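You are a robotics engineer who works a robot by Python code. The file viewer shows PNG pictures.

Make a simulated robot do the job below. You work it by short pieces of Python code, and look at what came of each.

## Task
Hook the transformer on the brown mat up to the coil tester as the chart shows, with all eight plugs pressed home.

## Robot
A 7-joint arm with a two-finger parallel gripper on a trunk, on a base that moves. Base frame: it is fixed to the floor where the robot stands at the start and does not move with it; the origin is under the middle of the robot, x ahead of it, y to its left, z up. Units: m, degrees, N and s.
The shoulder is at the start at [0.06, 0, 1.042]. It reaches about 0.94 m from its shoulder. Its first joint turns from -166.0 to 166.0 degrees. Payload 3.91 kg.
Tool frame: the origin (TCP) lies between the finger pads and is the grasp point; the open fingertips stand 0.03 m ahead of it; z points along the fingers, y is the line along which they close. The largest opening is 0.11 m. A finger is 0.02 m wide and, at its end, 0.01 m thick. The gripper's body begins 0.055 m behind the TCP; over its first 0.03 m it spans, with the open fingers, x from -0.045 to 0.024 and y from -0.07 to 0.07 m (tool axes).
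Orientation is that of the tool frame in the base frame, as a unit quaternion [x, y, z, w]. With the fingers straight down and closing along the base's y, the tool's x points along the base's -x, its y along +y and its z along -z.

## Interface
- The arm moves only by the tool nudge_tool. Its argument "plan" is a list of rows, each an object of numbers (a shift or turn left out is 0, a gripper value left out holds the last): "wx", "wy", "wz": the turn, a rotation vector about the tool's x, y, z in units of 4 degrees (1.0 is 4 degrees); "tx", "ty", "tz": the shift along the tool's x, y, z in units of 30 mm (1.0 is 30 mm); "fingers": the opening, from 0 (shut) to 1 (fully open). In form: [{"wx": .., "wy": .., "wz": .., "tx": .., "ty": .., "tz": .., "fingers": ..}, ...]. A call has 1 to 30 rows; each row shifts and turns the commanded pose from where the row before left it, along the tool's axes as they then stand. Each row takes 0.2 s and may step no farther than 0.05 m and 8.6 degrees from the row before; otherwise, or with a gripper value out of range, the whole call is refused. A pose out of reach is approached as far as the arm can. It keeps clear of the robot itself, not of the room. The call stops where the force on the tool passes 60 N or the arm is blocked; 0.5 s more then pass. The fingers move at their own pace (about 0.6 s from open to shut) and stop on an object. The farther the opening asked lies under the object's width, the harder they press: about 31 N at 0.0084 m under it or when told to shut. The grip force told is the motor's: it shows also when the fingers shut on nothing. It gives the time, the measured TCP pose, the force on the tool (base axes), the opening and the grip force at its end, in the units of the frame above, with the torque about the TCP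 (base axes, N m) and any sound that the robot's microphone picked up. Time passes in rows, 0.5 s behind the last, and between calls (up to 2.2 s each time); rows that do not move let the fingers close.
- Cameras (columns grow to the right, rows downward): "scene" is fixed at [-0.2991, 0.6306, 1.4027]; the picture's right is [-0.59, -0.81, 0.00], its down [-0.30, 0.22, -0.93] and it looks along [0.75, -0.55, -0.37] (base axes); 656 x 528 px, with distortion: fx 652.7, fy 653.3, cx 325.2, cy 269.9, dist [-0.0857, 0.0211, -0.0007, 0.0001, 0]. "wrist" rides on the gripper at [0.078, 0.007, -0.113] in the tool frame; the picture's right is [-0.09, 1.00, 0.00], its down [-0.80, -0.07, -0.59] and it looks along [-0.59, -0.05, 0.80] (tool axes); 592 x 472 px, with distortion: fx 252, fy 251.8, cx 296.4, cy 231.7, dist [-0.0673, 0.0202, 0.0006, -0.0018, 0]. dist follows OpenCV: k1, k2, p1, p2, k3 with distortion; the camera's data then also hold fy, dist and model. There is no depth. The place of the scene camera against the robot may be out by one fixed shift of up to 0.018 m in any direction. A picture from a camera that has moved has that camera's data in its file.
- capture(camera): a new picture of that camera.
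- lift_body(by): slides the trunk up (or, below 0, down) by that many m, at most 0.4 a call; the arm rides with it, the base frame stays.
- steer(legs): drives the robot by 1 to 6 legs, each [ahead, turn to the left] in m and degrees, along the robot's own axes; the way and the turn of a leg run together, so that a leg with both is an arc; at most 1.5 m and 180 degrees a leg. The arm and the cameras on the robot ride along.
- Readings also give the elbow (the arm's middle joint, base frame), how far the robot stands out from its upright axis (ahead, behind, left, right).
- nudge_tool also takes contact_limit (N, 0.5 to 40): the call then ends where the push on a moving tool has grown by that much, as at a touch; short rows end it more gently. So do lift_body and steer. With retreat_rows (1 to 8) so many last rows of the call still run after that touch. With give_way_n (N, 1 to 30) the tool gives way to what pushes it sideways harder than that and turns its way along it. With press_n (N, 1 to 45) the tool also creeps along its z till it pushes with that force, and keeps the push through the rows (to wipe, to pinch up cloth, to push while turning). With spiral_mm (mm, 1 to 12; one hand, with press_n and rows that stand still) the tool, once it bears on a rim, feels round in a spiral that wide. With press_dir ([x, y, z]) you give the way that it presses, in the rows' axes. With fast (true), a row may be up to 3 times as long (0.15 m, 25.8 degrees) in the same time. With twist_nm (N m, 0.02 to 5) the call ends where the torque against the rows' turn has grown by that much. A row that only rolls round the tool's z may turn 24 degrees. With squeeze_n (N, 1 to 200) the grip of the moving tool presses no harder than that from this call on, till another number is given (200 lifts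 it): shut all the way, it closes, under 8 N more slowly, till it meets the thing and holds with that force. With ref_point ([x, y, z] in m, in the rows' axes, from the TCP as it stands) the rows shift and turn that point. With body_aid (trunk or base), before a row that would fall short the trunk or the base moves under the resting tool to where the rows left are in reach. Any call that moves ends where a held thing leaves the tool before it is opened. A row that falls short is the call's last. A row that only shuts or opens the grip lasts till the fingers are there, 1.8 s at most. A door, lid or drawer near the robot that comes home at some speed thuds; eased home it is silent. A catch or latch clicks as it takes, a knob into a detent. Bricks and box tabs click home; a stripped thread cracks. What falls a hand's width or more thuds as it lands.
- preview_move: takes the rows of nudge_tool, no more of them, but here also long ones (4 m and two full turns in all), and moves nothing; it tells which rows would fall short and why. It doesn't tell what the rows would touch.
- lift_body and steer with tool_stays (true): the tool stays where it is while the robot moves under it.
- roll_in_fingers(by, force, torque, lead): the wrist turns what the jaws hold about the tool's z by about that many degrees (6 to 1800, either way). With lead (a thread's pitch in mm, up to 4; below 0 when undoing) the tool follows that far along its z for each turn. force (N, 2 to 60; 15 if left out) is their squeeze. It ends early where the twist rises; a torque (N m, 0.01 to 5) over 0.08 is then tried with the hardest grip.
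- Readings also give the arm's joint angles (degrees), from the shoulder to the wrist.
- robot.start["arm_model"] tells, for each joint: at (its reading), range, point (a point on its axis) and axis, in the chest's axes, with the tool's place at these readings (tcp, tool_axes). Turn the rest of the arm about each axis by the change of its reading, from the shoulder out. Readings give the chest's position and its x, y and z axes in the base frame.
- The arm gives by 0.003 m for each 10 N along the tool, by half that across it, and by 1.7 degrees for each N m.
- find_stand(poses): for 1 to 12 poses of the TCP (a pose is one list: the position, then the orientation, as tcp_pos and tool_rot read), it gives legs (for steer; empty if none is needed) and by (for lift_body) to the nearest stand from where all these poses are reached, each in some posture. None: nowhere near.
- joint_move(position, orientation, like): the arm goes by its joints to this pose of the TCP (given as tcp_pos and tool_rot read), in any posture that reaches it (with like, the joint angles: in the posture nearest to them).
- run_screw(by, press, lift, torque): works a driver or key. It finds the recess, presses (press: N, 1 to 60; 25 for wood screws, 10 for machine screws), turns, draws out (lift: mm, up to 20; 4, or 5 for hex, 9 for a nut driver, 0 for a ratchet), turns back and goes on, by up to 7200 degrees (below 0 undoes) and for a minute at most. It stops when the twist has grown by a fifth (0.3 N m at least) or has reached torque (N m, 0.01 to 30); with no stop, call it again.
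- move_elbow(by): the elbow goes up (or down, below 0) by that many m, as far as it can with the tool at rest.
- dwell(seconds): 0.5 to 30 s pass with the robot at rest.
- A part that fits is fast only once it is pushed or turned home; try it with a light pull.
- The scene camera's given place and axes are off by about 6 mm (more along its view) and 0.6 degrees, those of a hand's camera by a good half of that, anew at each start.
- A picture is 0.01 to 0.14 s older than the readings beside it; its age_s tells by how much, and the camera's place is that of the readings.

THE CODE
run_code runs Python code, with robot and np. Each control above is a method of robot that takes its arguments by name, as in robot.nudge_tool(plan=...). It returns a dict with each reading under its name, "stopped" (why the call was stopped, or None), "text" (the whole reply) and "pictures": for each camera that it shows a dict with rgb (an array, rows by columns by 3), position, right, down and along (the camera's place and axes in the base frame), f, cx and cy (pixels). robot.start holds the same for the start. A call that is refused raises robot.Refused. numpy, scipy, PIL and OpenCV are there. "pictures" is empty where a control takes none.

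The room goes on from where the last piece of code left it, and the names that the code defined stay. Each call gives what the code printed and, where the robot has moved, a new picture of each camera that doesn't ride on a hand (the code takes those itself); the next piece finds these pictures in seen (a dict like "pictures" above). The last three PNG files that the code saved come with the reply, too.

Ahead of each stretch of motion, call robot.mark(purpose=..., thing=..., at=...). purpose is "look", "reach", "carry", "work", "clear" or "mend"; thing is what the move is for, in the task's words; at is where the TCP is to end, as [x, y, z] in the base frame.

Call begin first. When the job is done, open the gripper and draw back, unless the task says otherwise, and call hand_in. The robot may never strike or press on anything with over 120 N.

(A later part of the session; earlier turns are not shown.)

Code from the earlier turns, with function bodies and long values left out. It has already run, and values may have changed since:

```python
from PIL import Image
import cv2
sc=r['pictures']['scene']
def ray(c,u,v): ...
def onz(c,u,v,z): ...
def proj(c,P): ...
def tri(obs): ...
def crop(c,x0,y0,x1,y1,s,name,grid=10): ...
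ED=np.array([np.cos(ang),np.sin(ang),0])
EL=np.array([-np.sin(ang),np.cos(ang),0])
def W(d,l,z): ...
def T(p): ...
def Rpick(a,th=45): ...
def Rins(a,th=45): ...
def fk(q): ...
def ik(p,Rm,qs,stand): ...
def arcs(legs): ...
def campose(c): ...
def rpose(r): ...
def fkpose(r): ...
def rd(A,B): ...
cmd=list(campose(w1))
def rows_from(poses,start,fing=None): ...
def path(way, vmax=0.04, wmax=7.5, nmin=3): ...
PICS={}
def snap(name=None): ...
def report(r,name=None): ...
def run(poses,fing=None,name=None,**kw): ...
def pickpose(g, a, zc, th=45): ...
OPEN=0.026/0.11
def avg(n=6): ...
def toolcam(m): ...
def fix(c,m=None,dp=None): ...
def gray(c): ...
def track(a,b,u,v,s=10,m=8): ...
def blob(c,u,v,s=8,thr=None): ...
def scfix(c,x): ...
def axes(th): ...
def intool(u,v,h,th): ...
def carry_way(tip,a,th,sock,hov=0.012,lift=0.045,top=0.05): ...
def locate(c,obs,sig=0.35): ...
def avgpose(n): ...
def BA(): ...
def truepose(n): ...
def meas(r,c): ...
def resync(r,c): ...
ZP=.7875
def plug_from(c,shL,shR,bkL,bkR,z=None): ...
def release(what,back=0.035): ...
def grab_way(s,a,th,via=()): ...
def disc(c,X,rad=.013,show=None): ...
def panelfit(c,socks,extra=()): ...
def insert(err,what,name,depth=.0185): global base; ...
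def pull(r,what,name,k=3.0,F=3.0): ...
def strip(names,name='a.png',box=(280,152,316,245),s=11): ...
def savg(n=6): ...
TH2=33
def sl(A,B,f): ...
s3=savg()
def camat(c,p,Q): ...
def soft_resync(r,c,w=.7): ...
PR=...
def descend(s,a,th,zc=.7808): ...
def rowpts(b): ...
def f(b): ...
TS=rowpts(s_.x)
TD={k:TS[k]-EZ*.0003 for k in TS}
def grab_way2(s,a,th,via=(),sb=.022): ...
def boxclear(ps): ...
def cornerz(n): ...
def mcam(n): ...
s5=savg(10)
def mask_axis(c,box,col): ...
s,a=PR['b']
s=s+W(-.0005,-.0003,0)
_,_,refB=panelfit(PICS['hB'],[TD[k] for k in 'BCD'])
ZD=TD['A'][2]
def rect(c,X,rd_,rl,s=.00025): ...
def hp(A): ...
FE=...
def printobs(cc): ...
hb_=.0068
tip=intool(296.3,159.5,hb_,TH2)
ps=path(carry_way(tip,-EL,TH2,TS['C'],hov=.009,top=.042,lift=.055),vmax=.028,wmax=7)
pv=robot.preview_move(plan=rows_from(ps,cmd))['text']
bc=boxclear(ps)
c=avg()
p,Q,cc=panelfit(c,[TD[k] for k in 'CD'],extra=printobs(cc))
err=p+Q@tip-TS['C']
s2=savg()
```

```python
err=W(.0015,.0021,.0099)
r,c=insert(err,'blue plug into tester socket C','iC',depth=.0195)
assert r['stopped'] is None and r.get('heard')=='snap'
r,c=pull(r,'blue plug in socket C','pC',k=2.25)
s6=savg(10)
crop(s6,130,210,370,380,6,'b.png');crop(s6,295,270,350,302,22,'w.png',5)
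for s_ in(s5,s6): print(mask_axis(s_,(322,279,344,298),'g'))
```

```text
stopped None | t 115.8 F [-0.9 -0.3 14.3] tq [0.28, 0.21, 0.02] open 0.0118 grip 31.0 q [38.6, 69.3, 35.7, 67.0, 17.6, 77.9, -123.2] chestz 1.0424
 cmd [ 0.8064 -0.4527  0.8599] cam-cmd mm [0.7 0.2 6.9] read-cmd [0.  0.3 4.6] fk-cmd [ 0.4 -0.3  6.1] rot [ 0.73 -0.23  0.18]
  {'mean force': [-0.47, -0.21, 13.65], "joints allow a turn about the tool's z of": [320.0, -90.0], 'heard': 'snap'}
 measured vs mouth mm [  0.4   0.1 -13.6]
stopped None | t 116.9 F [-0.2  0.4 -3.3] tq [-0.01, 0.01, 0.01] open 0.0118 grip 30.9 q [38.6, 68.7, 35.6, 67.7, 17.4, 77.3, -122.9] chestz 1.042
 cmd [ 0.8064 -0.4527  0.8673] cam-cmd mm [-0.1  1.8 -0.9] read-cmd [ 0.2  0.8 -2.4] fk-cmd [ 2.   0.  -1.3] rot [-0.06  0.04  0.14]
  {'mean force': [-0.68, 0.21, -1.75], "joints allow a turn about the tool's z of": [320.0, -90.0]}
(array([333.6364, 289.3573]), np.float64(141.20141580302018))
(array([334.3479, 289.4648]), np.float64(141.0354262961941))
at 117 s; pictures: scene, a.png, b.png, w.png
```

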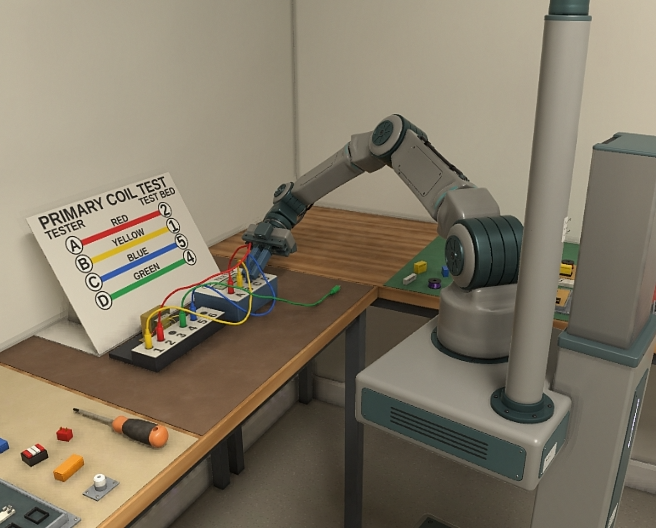

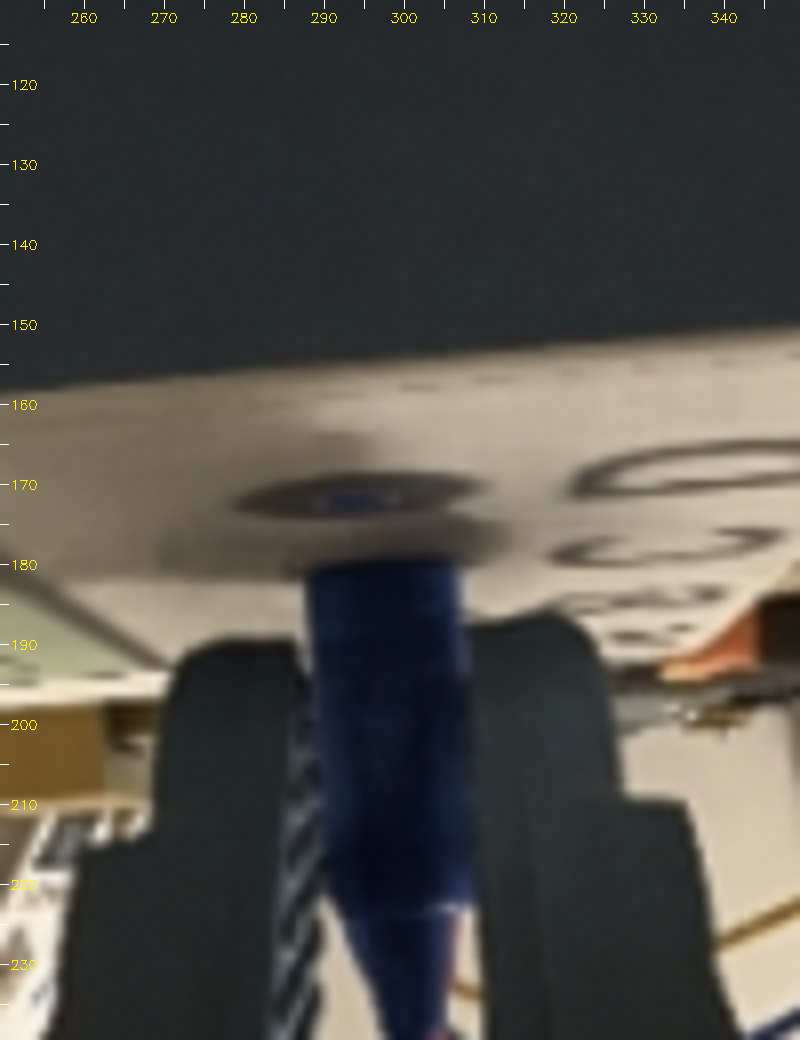

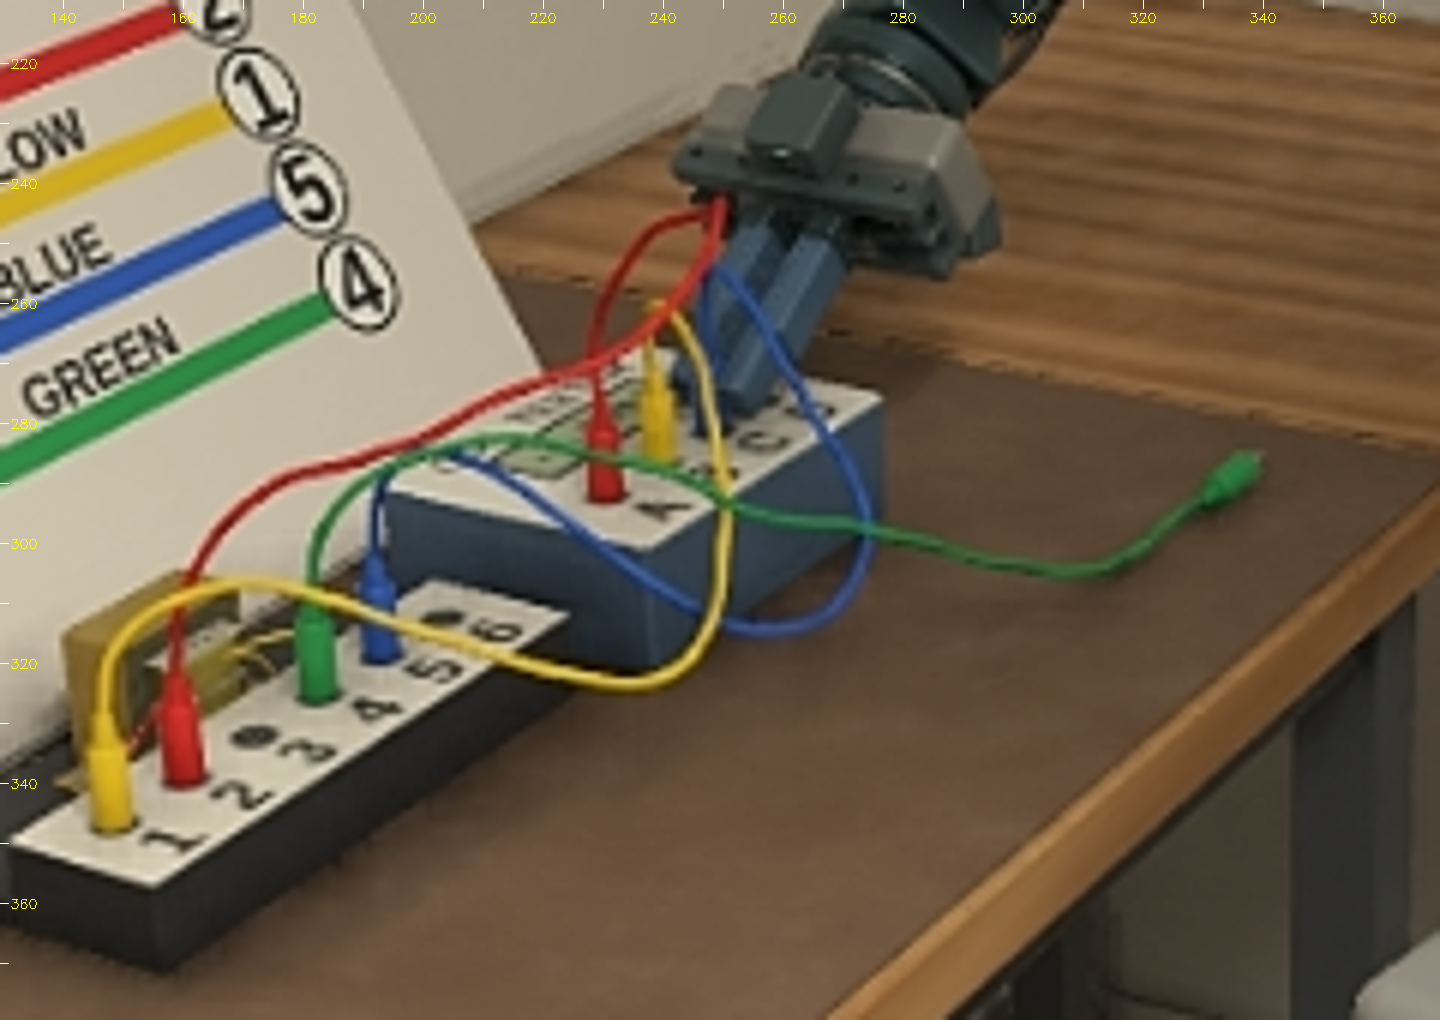

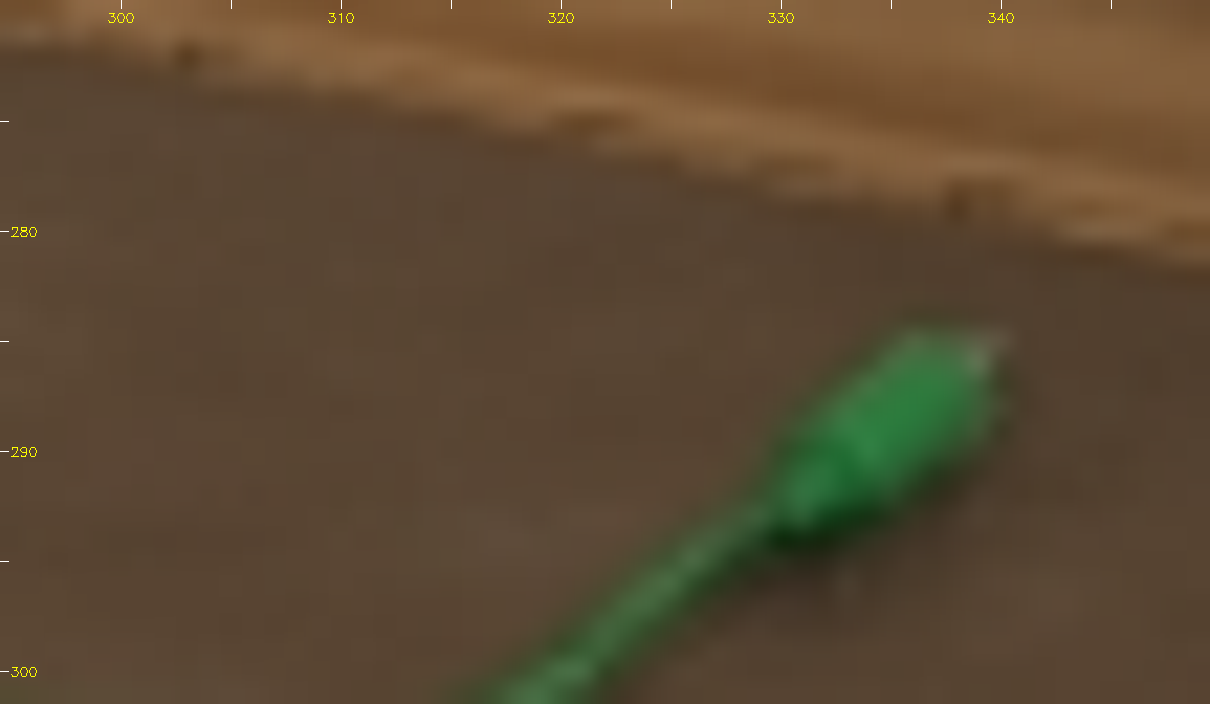

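```python
r,c=release('blue plug in socket C');PICS['cC']=c
crop(c,200,90,400,275,6,'b.png',5)
s,a=plug_from(mcam('gbr'),(383.8,192.5),(405.3,189.5),(387.3,234.5),(408.5,232.5))
s7=savg(10);m7=mask_axis(s7,(322,279,344,298),'g')[0];dl=onz(s7,*m7,ZP)-onz(s5,333.6364,289.3573,ZP);print(T(dl))
s=(s+PR['g'][0])/2+dl;a=a+PR['g'][1];a/=np.linalg.norm(a)
ps=grab_way2(s,a,TH2,via=[(W(.745,-.545,.915),sl(cmd[1],Rpick(a,TH2),.42))])
pv=robot.preview_move(plan=rows_from(ps,cmd))['text'];bc=boxclear(ps);print(bc,pv);assert pv.startswith('every') and bc.min()>10 and np.linalg.norm(dl)<.005
robot.mark(purpose='reach',thing='green lead, tester plug',at=list(ps[-1][0]))
r,c=run(ps+[ps[-1],ps[-1]],[None]*(len(ps)+1)+[0],'ggr')
c=avg();PICS['ggr']=c;print(cornerz('ggr'))
crop(c,255,145,345,270,9,'a.png',5)
```

```text
stopped None | t 118.4 F [ 0.  -0.2  0.5] tq [0.0, 0.01, 0.03] open 0.0254 grip 0.1 q [39.4, 68.6, 35.3, 62.9, 16.9, 82.6, -122.0] chestz 1.042
 cmd [ 0.8064 -0.482   0.8864] cam-cmd mm [1.9 1.6 1.5] read-cmd [1.3 0.7 0.7] fk-cmd [ 2.4 -0.1  0.3] rot [-0.1 -0.1  0.2]
  {"joints allow a turn about the tool's z of": [310.0, -80.0]}
 shoulder [ 0.6653 -0.591   0.7875] dir [ 0.0092 -1.      0.    ] len 0.0276
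[-0.0018 -0.0001  0.    ]
[25. 29. 35. 45. 57. 62. 65. 68. 75. 84. 94. 97. 83. 69. 58. 55. 54. 53. 53.] every row is in reach
stopped None | t 123.0 F [-0.   1.1  0.2] tq [0.07, -0.04, 0.0] open 0.0115 grip 30.7 q [-11.0, 45.6, -25.2, 117.5, -54.7, 17.5, -53.6] chestz 1.0429
 cmd [ 0.6629 -0.5613  0.8109] cam-cmd mm [0.  1.8 1.2] read-cmd [-0.8  0.7  0.2] fk-cmd [-0.2  1.9  0.5] rot [-0.16  0.21 -0.12]
  {'mean force': [0.29, -0.06, 0.12], "joints allow a turn about the tool's z of": [340.0, -130.0]}
0.7809346109337695
at 123 s; pictures: scene, b.png, a.png
```

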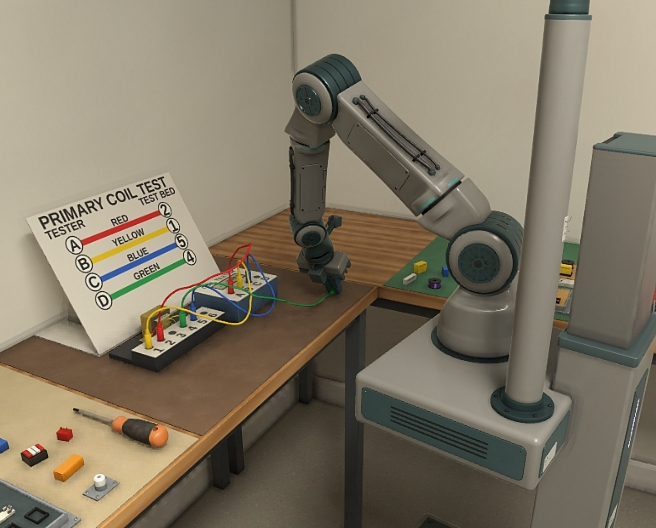

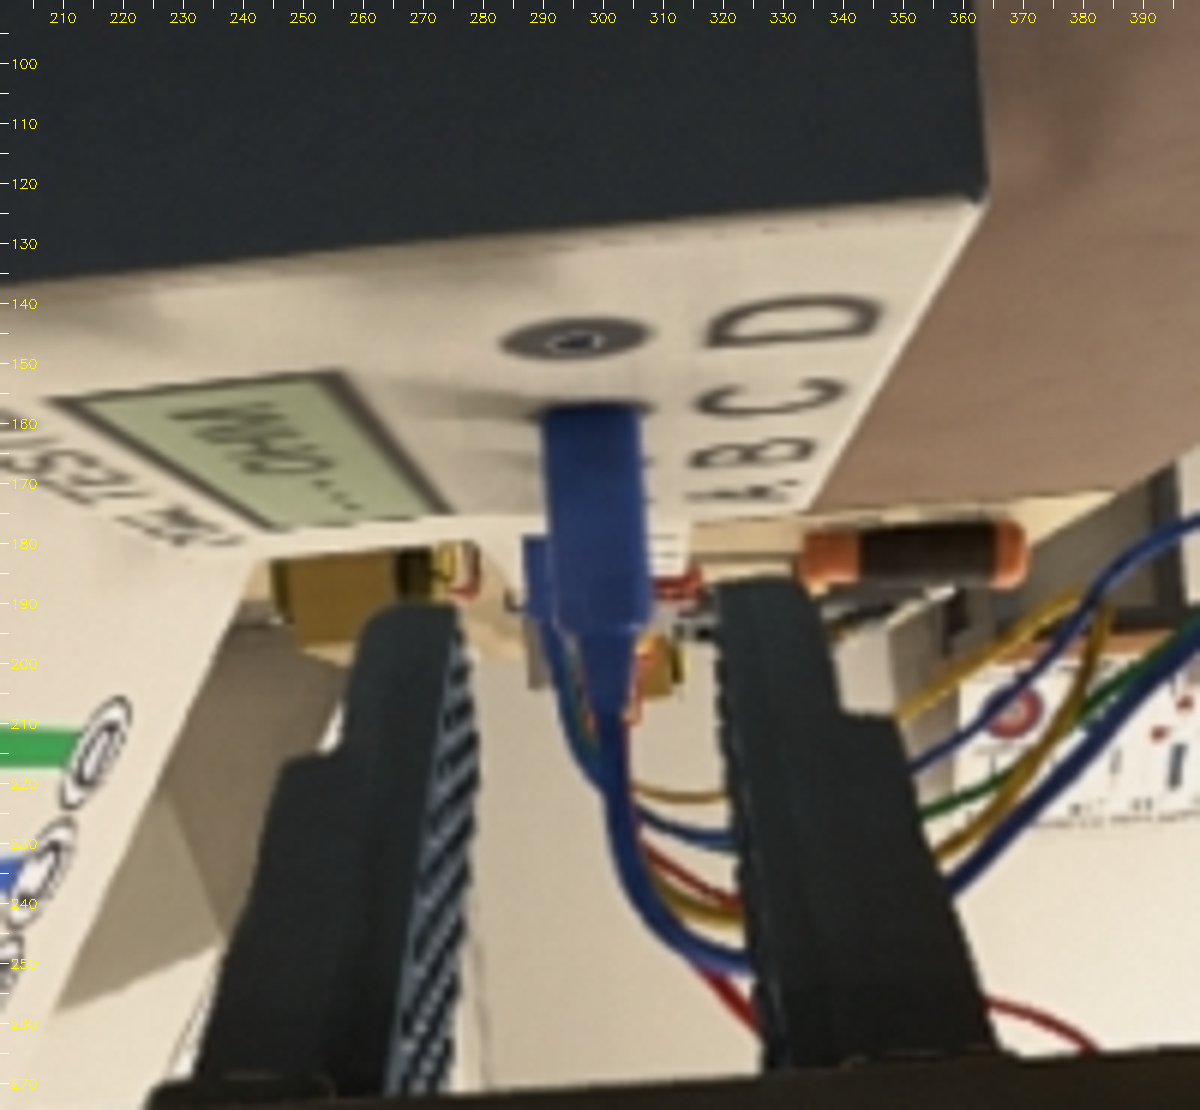

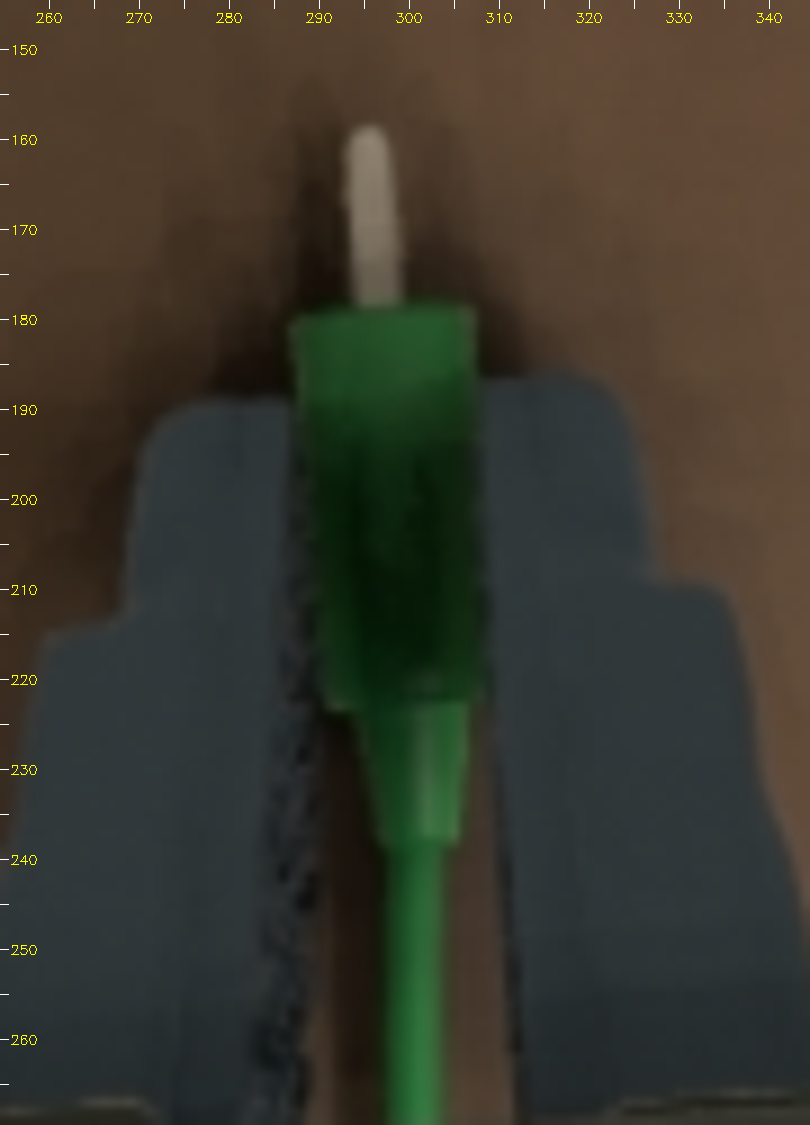

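```python
hg=.0066
tip=intool(295.3,158.3,hg,TH2)
ps=path(carry_way(tip,-EL,TH2,TS['D']-W(.001,.0016,0),hov=.009,top=.042,lift=.05),vmax=.028,wmax=7)
pv=robot.preview_move(plan=rows_from(ps,cmd))['text'];bc=boxclear(ps);print(bc,pv);assert pv.startswith('every') and bc.min()>10
robot.mark(purpose='carry',thing='green plug to tester socket D',at=list(ps[-1][0]))
r,c=run(ps,None,'hD')
c=avg();PICS['hD']=c
crop(c,110,70,410,240,5,'w.png',5)
strip(['ggr','hD'],'a.png',box=(280,148,316,245))
p,Q,cc=panelfit(c,[TD['D']]);print('tip-sock mm',(T(p+Q@tip-TS['D'])*1e3).round(1))
p,Q,cc=panelfit(c,[TD['D']],extra=printobs(cc))
err=p+Q@tip-TS['D'];print('tip-sock mm',(T(err)*1e3).round(1))
s2=savg();crop(s2,130,190,370,380,5,'b.png')
```

```text
[53. 59. 75. 91. 80. 70. 64. 63. 65. 62. 58. 54. 49. 43. 33. 27.] every row is in reach
stopped None | t 126.6 F [ 0.  -0.1 -0.1] tq [0.01, 0.0, 0.03] open 0.0115 grip 30.6 q [40.2, 68.9, 36.8, 62.6, 15.4, 82.9, -120.9] chestz 1.0429
 cmd [ 0.8062 -0.4864  0.8902] cam-cmd mm [ 0.2  2.6 -0. ] read-cmd [ 0.8  1.3 -0.8] fk-cmd [ 0.4  2.5 -0.3] rot [-0.16  0.28  0.05]
  {"joints allow a turn about the tool's z of": [310.0, -80.0]}
 dp [0.6 0.1 0.3] [ 0. -0. -0.] res px [-0.  0.]
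  disc [293.4 143.2] [15.4 15.7]
 dp [0.7 0.1 0.3] [ 0. -0. -0.] res px [-0.  0.]
tip-sock mm [-0.4  1.   9.2]
   Dl [0. 0.] 0.98
   disp [0.  0.5] 0.97
   disp2 [-0.25  0.25] 0.97
   R [-0.25  0.  ] 0.9
   Cl [0. 0.] 0.96
 dp [ 0.7 -0.5  0.5] [-0.02  0.01 -0.03] res px [ 0.1  0.  -0.   0.   0.1 -0.1 -0.2 -0.   0.   0.1 -0.   0. ]
  disc [293.4 143.2] [15.4 15.8]
 dp [ 0.7 -0.5  0.5] [-0.02  0.01 -0.03] res px [ 0.1  0.  -0.   0.   0.1 -0.1 -0.2 -0.   0.   0.1 -0.   0. ]
tip-sock mm [-0.4  0.4  9.4]
at 127 s; pictures: scene, w.png, a.png, b.png
```

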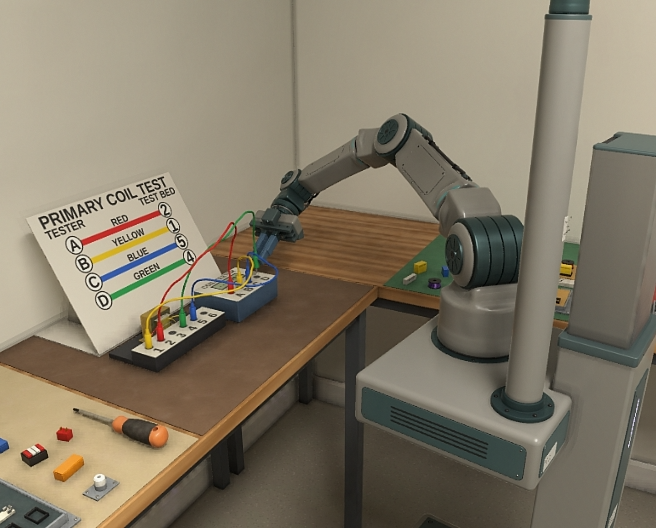

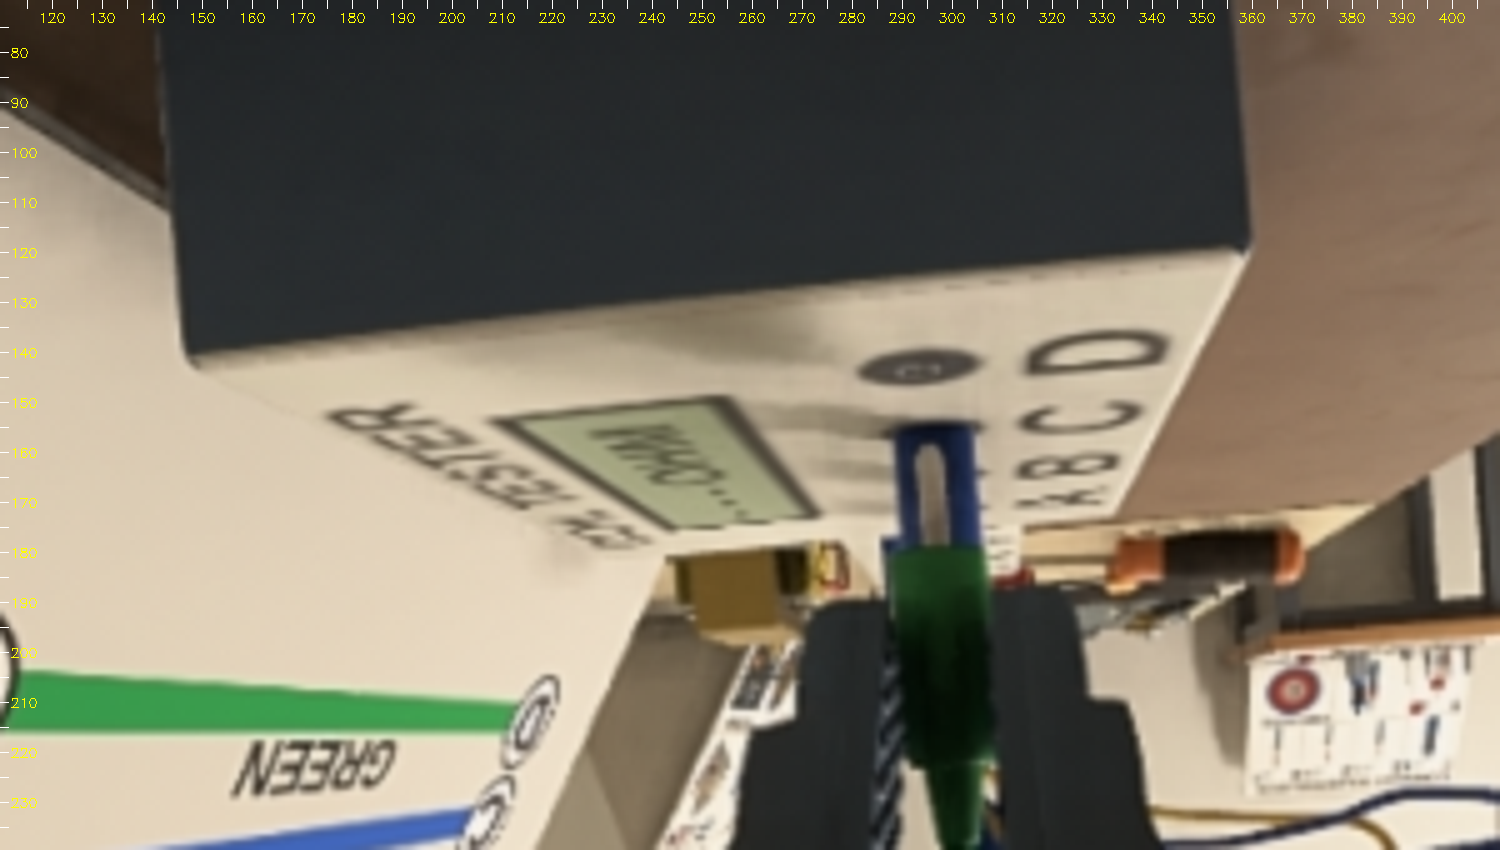

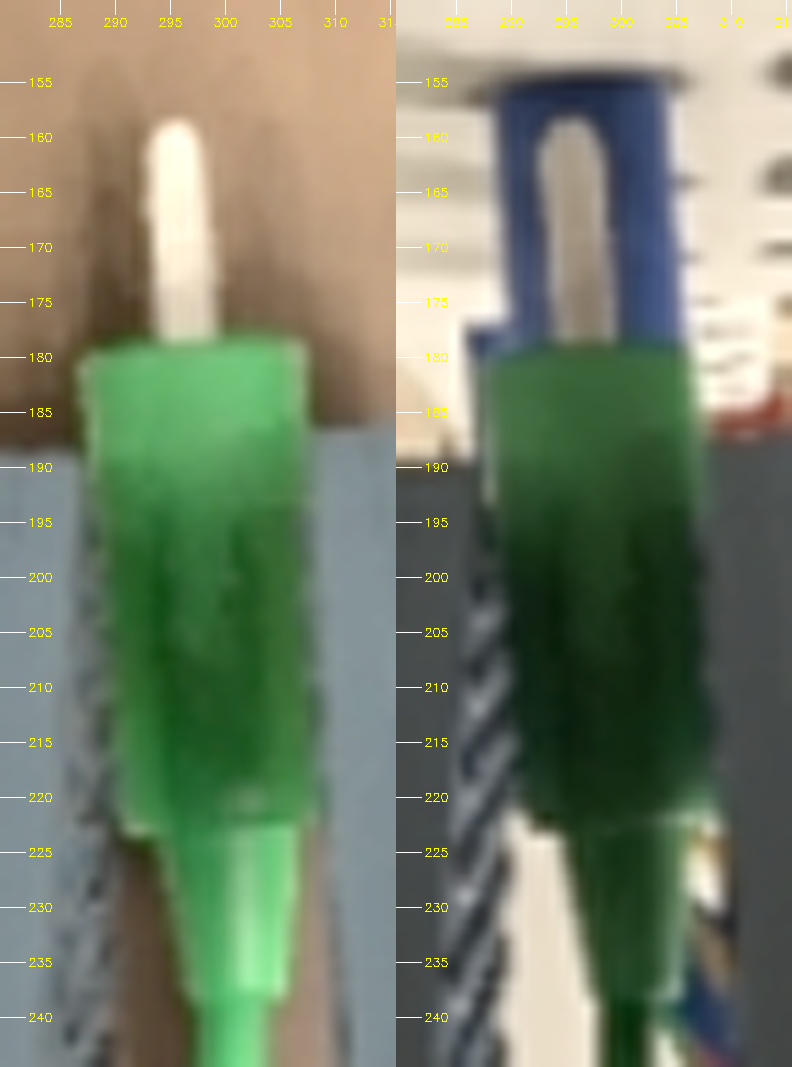

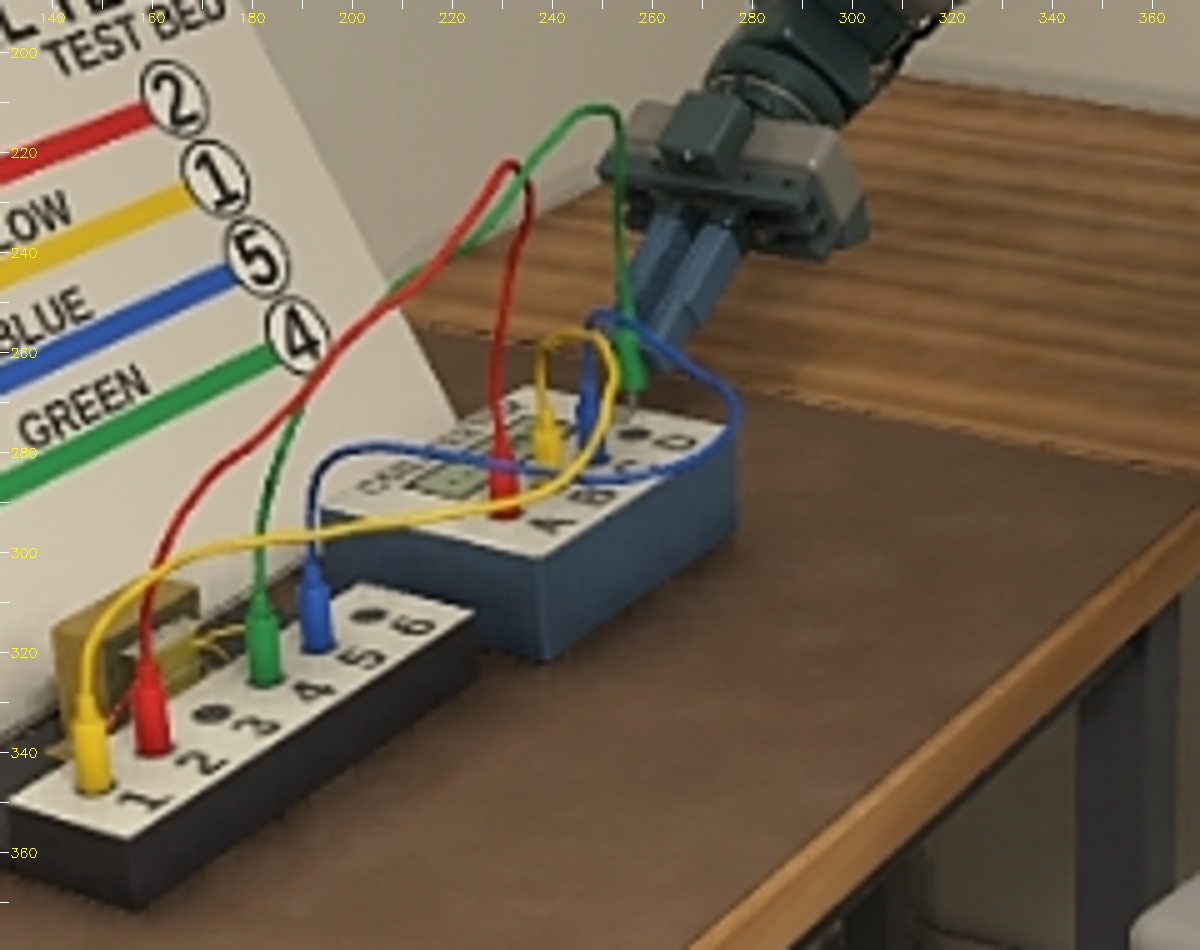

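```python
err=W(-.0003,.0008,.0094)
r,c=insert(err,'green plug into tester socket D','iD',depth=.0195)
assert r['stopped'] is None and r.get('heard')=='snap'
r,c=pull(r,'green plug in socket D','pD',k=2.1)
s6=savg(10)
crop(s6,130,190,370,380,5,'b.png')
```

```text
stopped None | t 129.6 F [-1.3 -0.4 10.9] tq [0.23, 0.14, 0.04] open 0.0115 grip 30.8 q [39.9, 71.8, 36.4, 61.0, 14.9, 82.5, -122.2] chestz 1.0433
 cmd [ 0.8065 -0.4872  0.8613] cam-cmd mm [0.8 1.3 5.4] read-cmd [-0.3  0.5  5.1] fk-cmd [-1.   0.2  4.9] rot [0.3  0.17 0.06]
  {'mean force': [-0.5, 0.14, 11.41], "joints allow a turn about the tool's z of": [320.0, -80.0], 'heard': 'snap'}
 measured vs mouth mm [ -0.1   0.7 -14.4]
stopped None | t 130.7 F [-1.7  2.3 -5.9] tq [-0.07, 0.03, 0.04] open 0.0115 grip 31.5 q [39.8, 71.3, 36.3, 61.4, 14.6, 82.2, -121.9] chestz 1.0446
 cmd [ 0.8065 -0.4872  0.8681] cam-cmd mm [ 1.4  1.9 -2.3] read-cmd [-0.1  0.9 -1.3] fk-cmd [-0.9  1.3  0.2] rot [-0.34  0.52  0.16]
  {'mean force': [-2.36, 1.25, -5.17], "joints allow a turn about the tool's z of": [320.0, -80.0]}
at 131 s; pictures: scene, a.png, b.png
```

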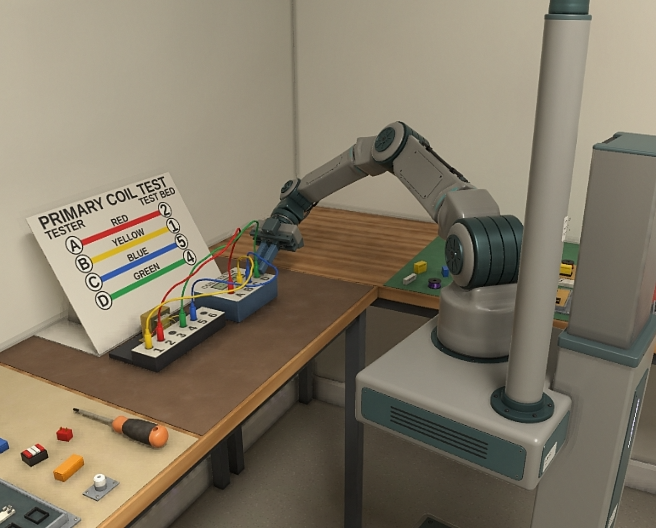

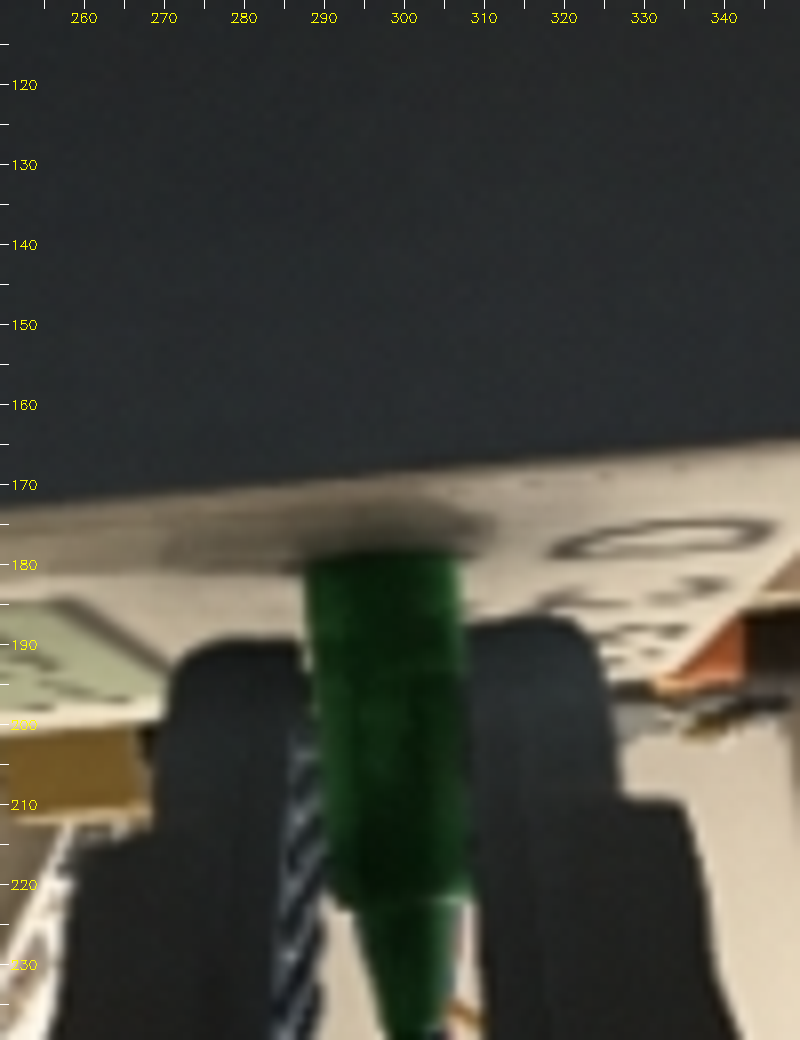

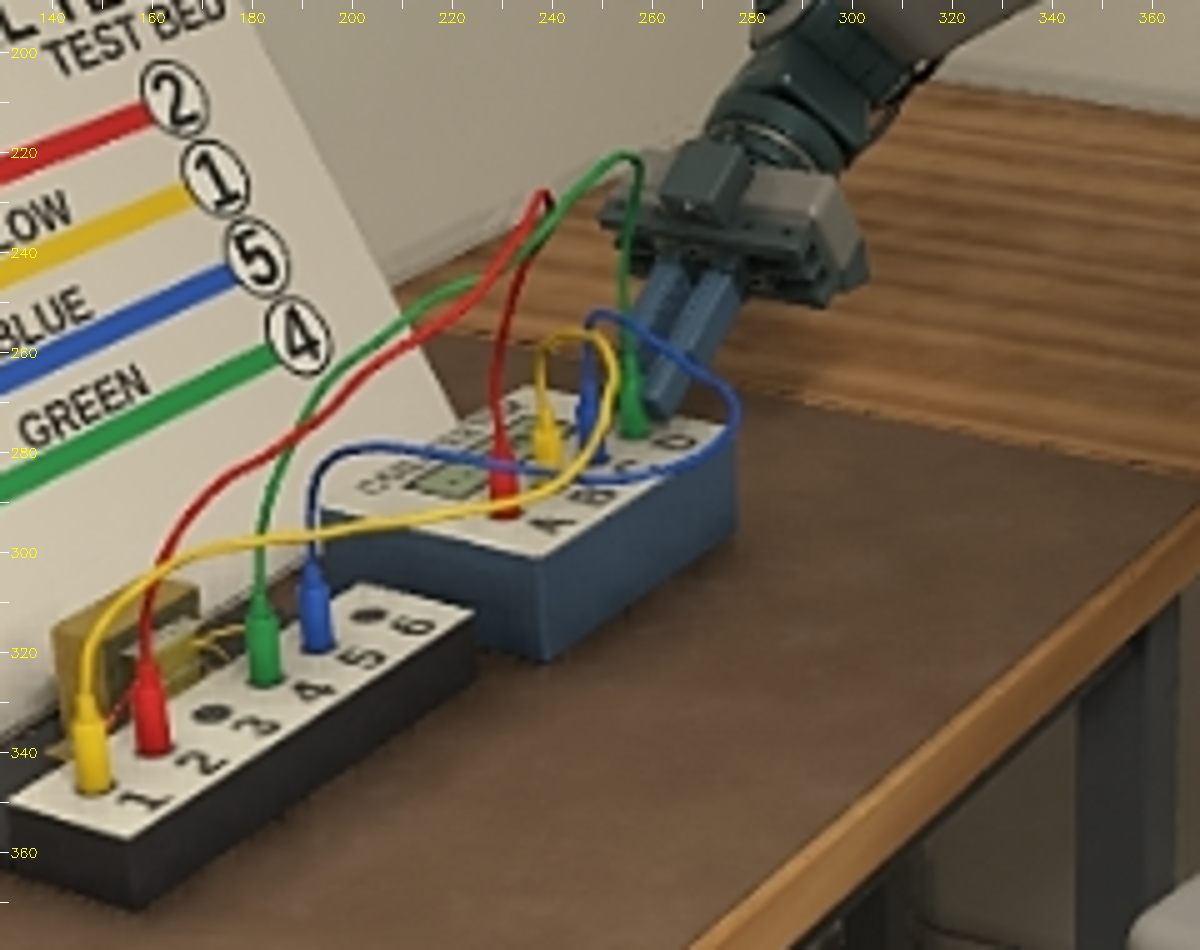

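```python
a1=track(PICS['iD'],PICS['pD'],328,177,s=7,m=3);print(a1)
assert abs(a1[0][1])<.8
Q=cmd[1];p=cmd[0].copy();d=-Q[:,2]
end=(W(.74,-.575,.99),sl(Q,Rpick(-EL,TH2),.25))
ps=[(p,Q)]+path([(p,Q),(p+d*.04,Q),end],vmax=.03)
print(boxclear(ps),robot.preview_move(plan=rows_from(ps,cmd))['text'])
robot.mark(purpose='clear',thing='green plug in socket D',at=list(end[0]))
fg=[OPEN]+[None]*(len(ps)-1);fg[5]=1.0
r,c=run(ps,fg,'end')
c=avg();Image.fromarray(c['rgb']).resize((1184,944),Image.BICUBIC).save('w.png')
s8=savg(10)
crop(s8,125,200,305,380,7,'b.png')
for k,uv in dict(y1=(148,340),r2=(160,333),g4=(182,319),b5=(193,313)).items(): print(k,track(s3,s8,*uv,s=5,m=3))
for k,uv in dict(bed=(155,357),tester=(240,305),chart=(100,300),sd=(150,432)).items(): print(k,track(sc,s8,*uv,s=7,m=4))
```

```text
(array([-0.125, -0.25 ]), 0.9246131181716919)
[  5.   8.  15.  32.  56.  82. 107. 128. 140. 144.] every row is in reach
stopped None | t 133.8 F [-0.1  0.2 -0.1] tq [-0.04, 0.01, 0.01] open 0.1102 grip 0.1 q [46.4, 48.9, 32.1, 71.8, 6.0, 82.0, -121.0] chestz 1.0446
 cmd [ 0.74  -0.575  0.99 ] cam-cmd mm [-0.4  2.2  1.1] read-cmd [ 1.4  1.  -0.7] fk-cmd [-1.7  1.8  1.8] rot [-0.15  0.05 -0.18]
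  {"joints allow a turn about the tool's z of": [320.0, -90.0]}
y1 (array([-0.125,  0.   ]), 0.989611804485321)
r2 (array([-0.125,  0.   ]), 0.9911715984344482)
g4 (array([-0.125,  0.   ]), 0.9756051898002625)
b5 (array([0. , 0.5]), 0.886988639831543)
bed (array([0., 0.]), 0.9967067241668701)
tester (array([-0.125,  0.   ]), 0.9978678822517395)
chart (array([0., 0.]), 0.99409419298172)
sd (array([0., 0.]), 0.9985706210136414)
at 134 s; pictures: scene, w.png, b.png
```

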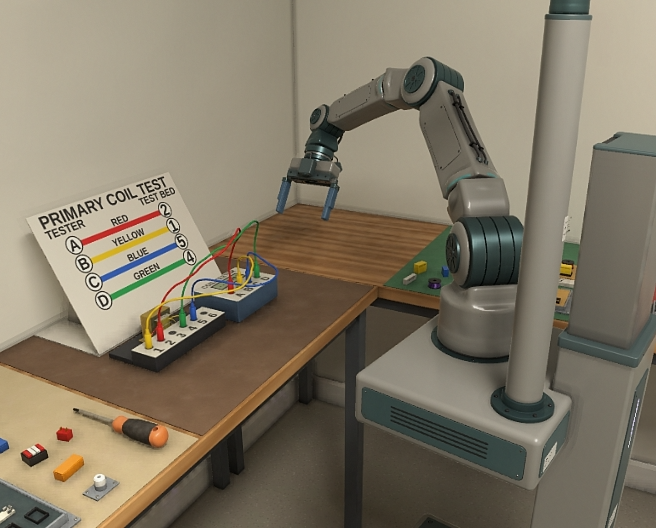

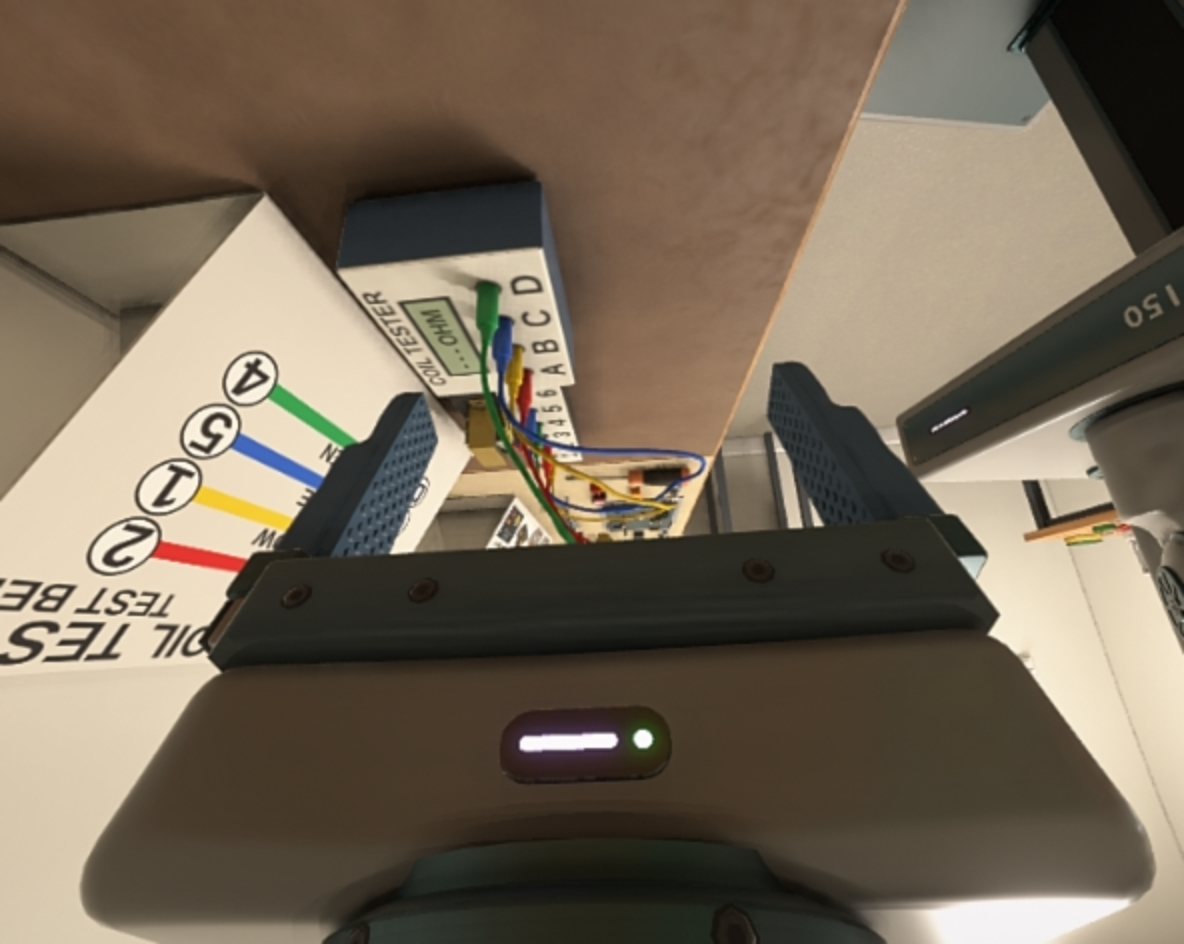

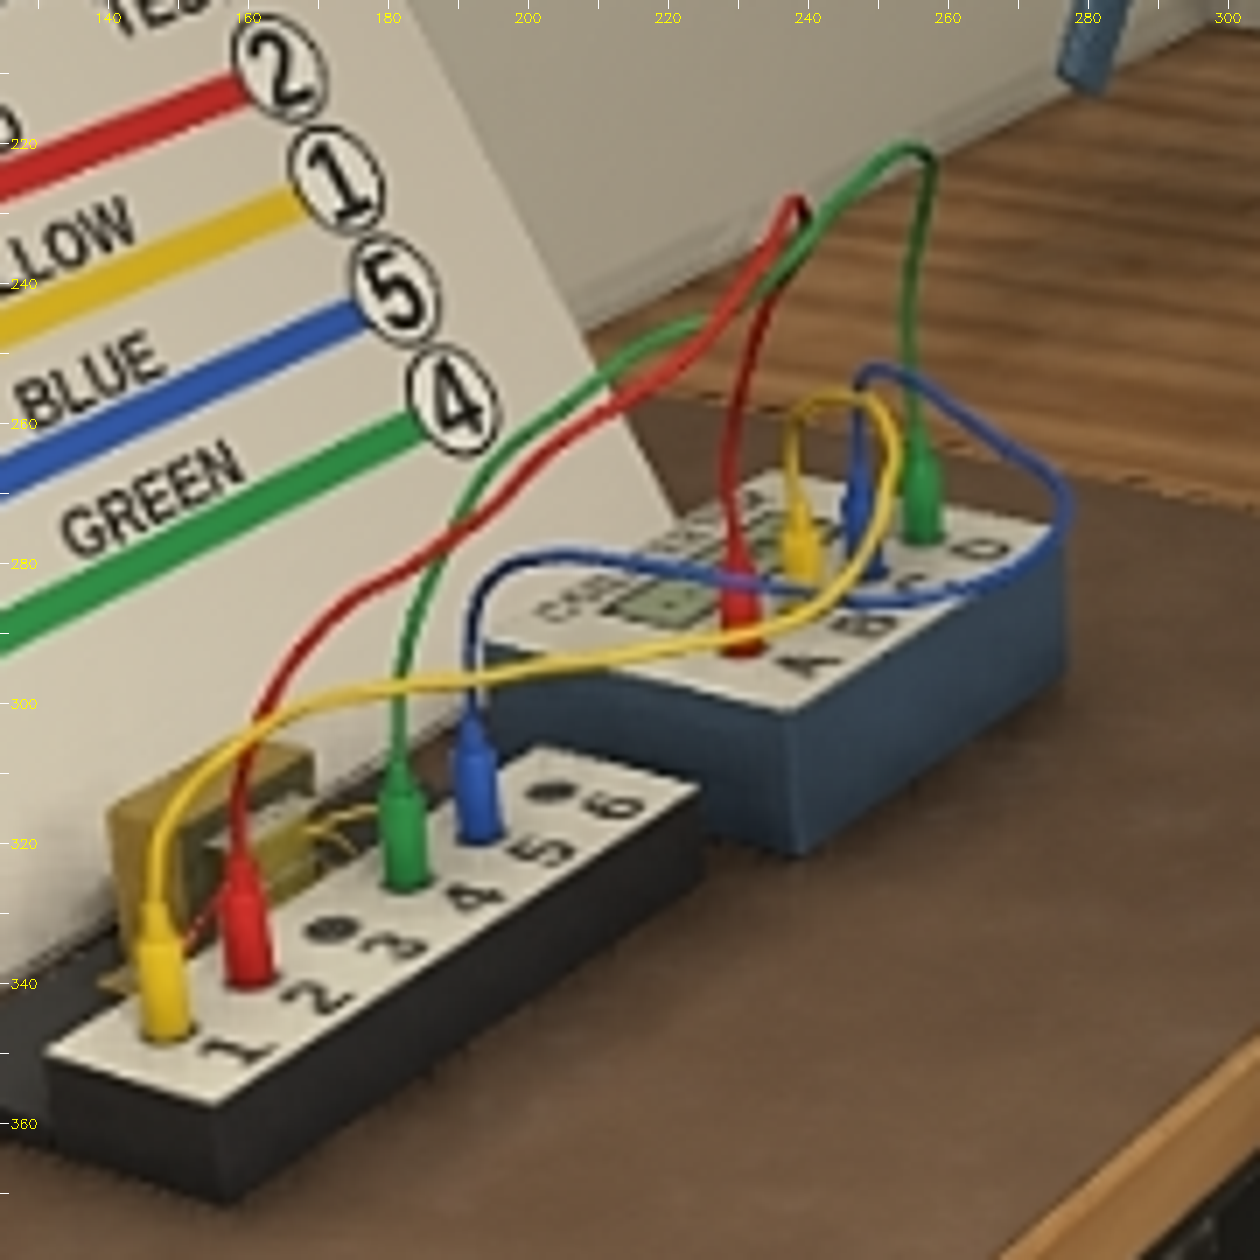

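Request:
hand_in()

```text
Handed in.
```

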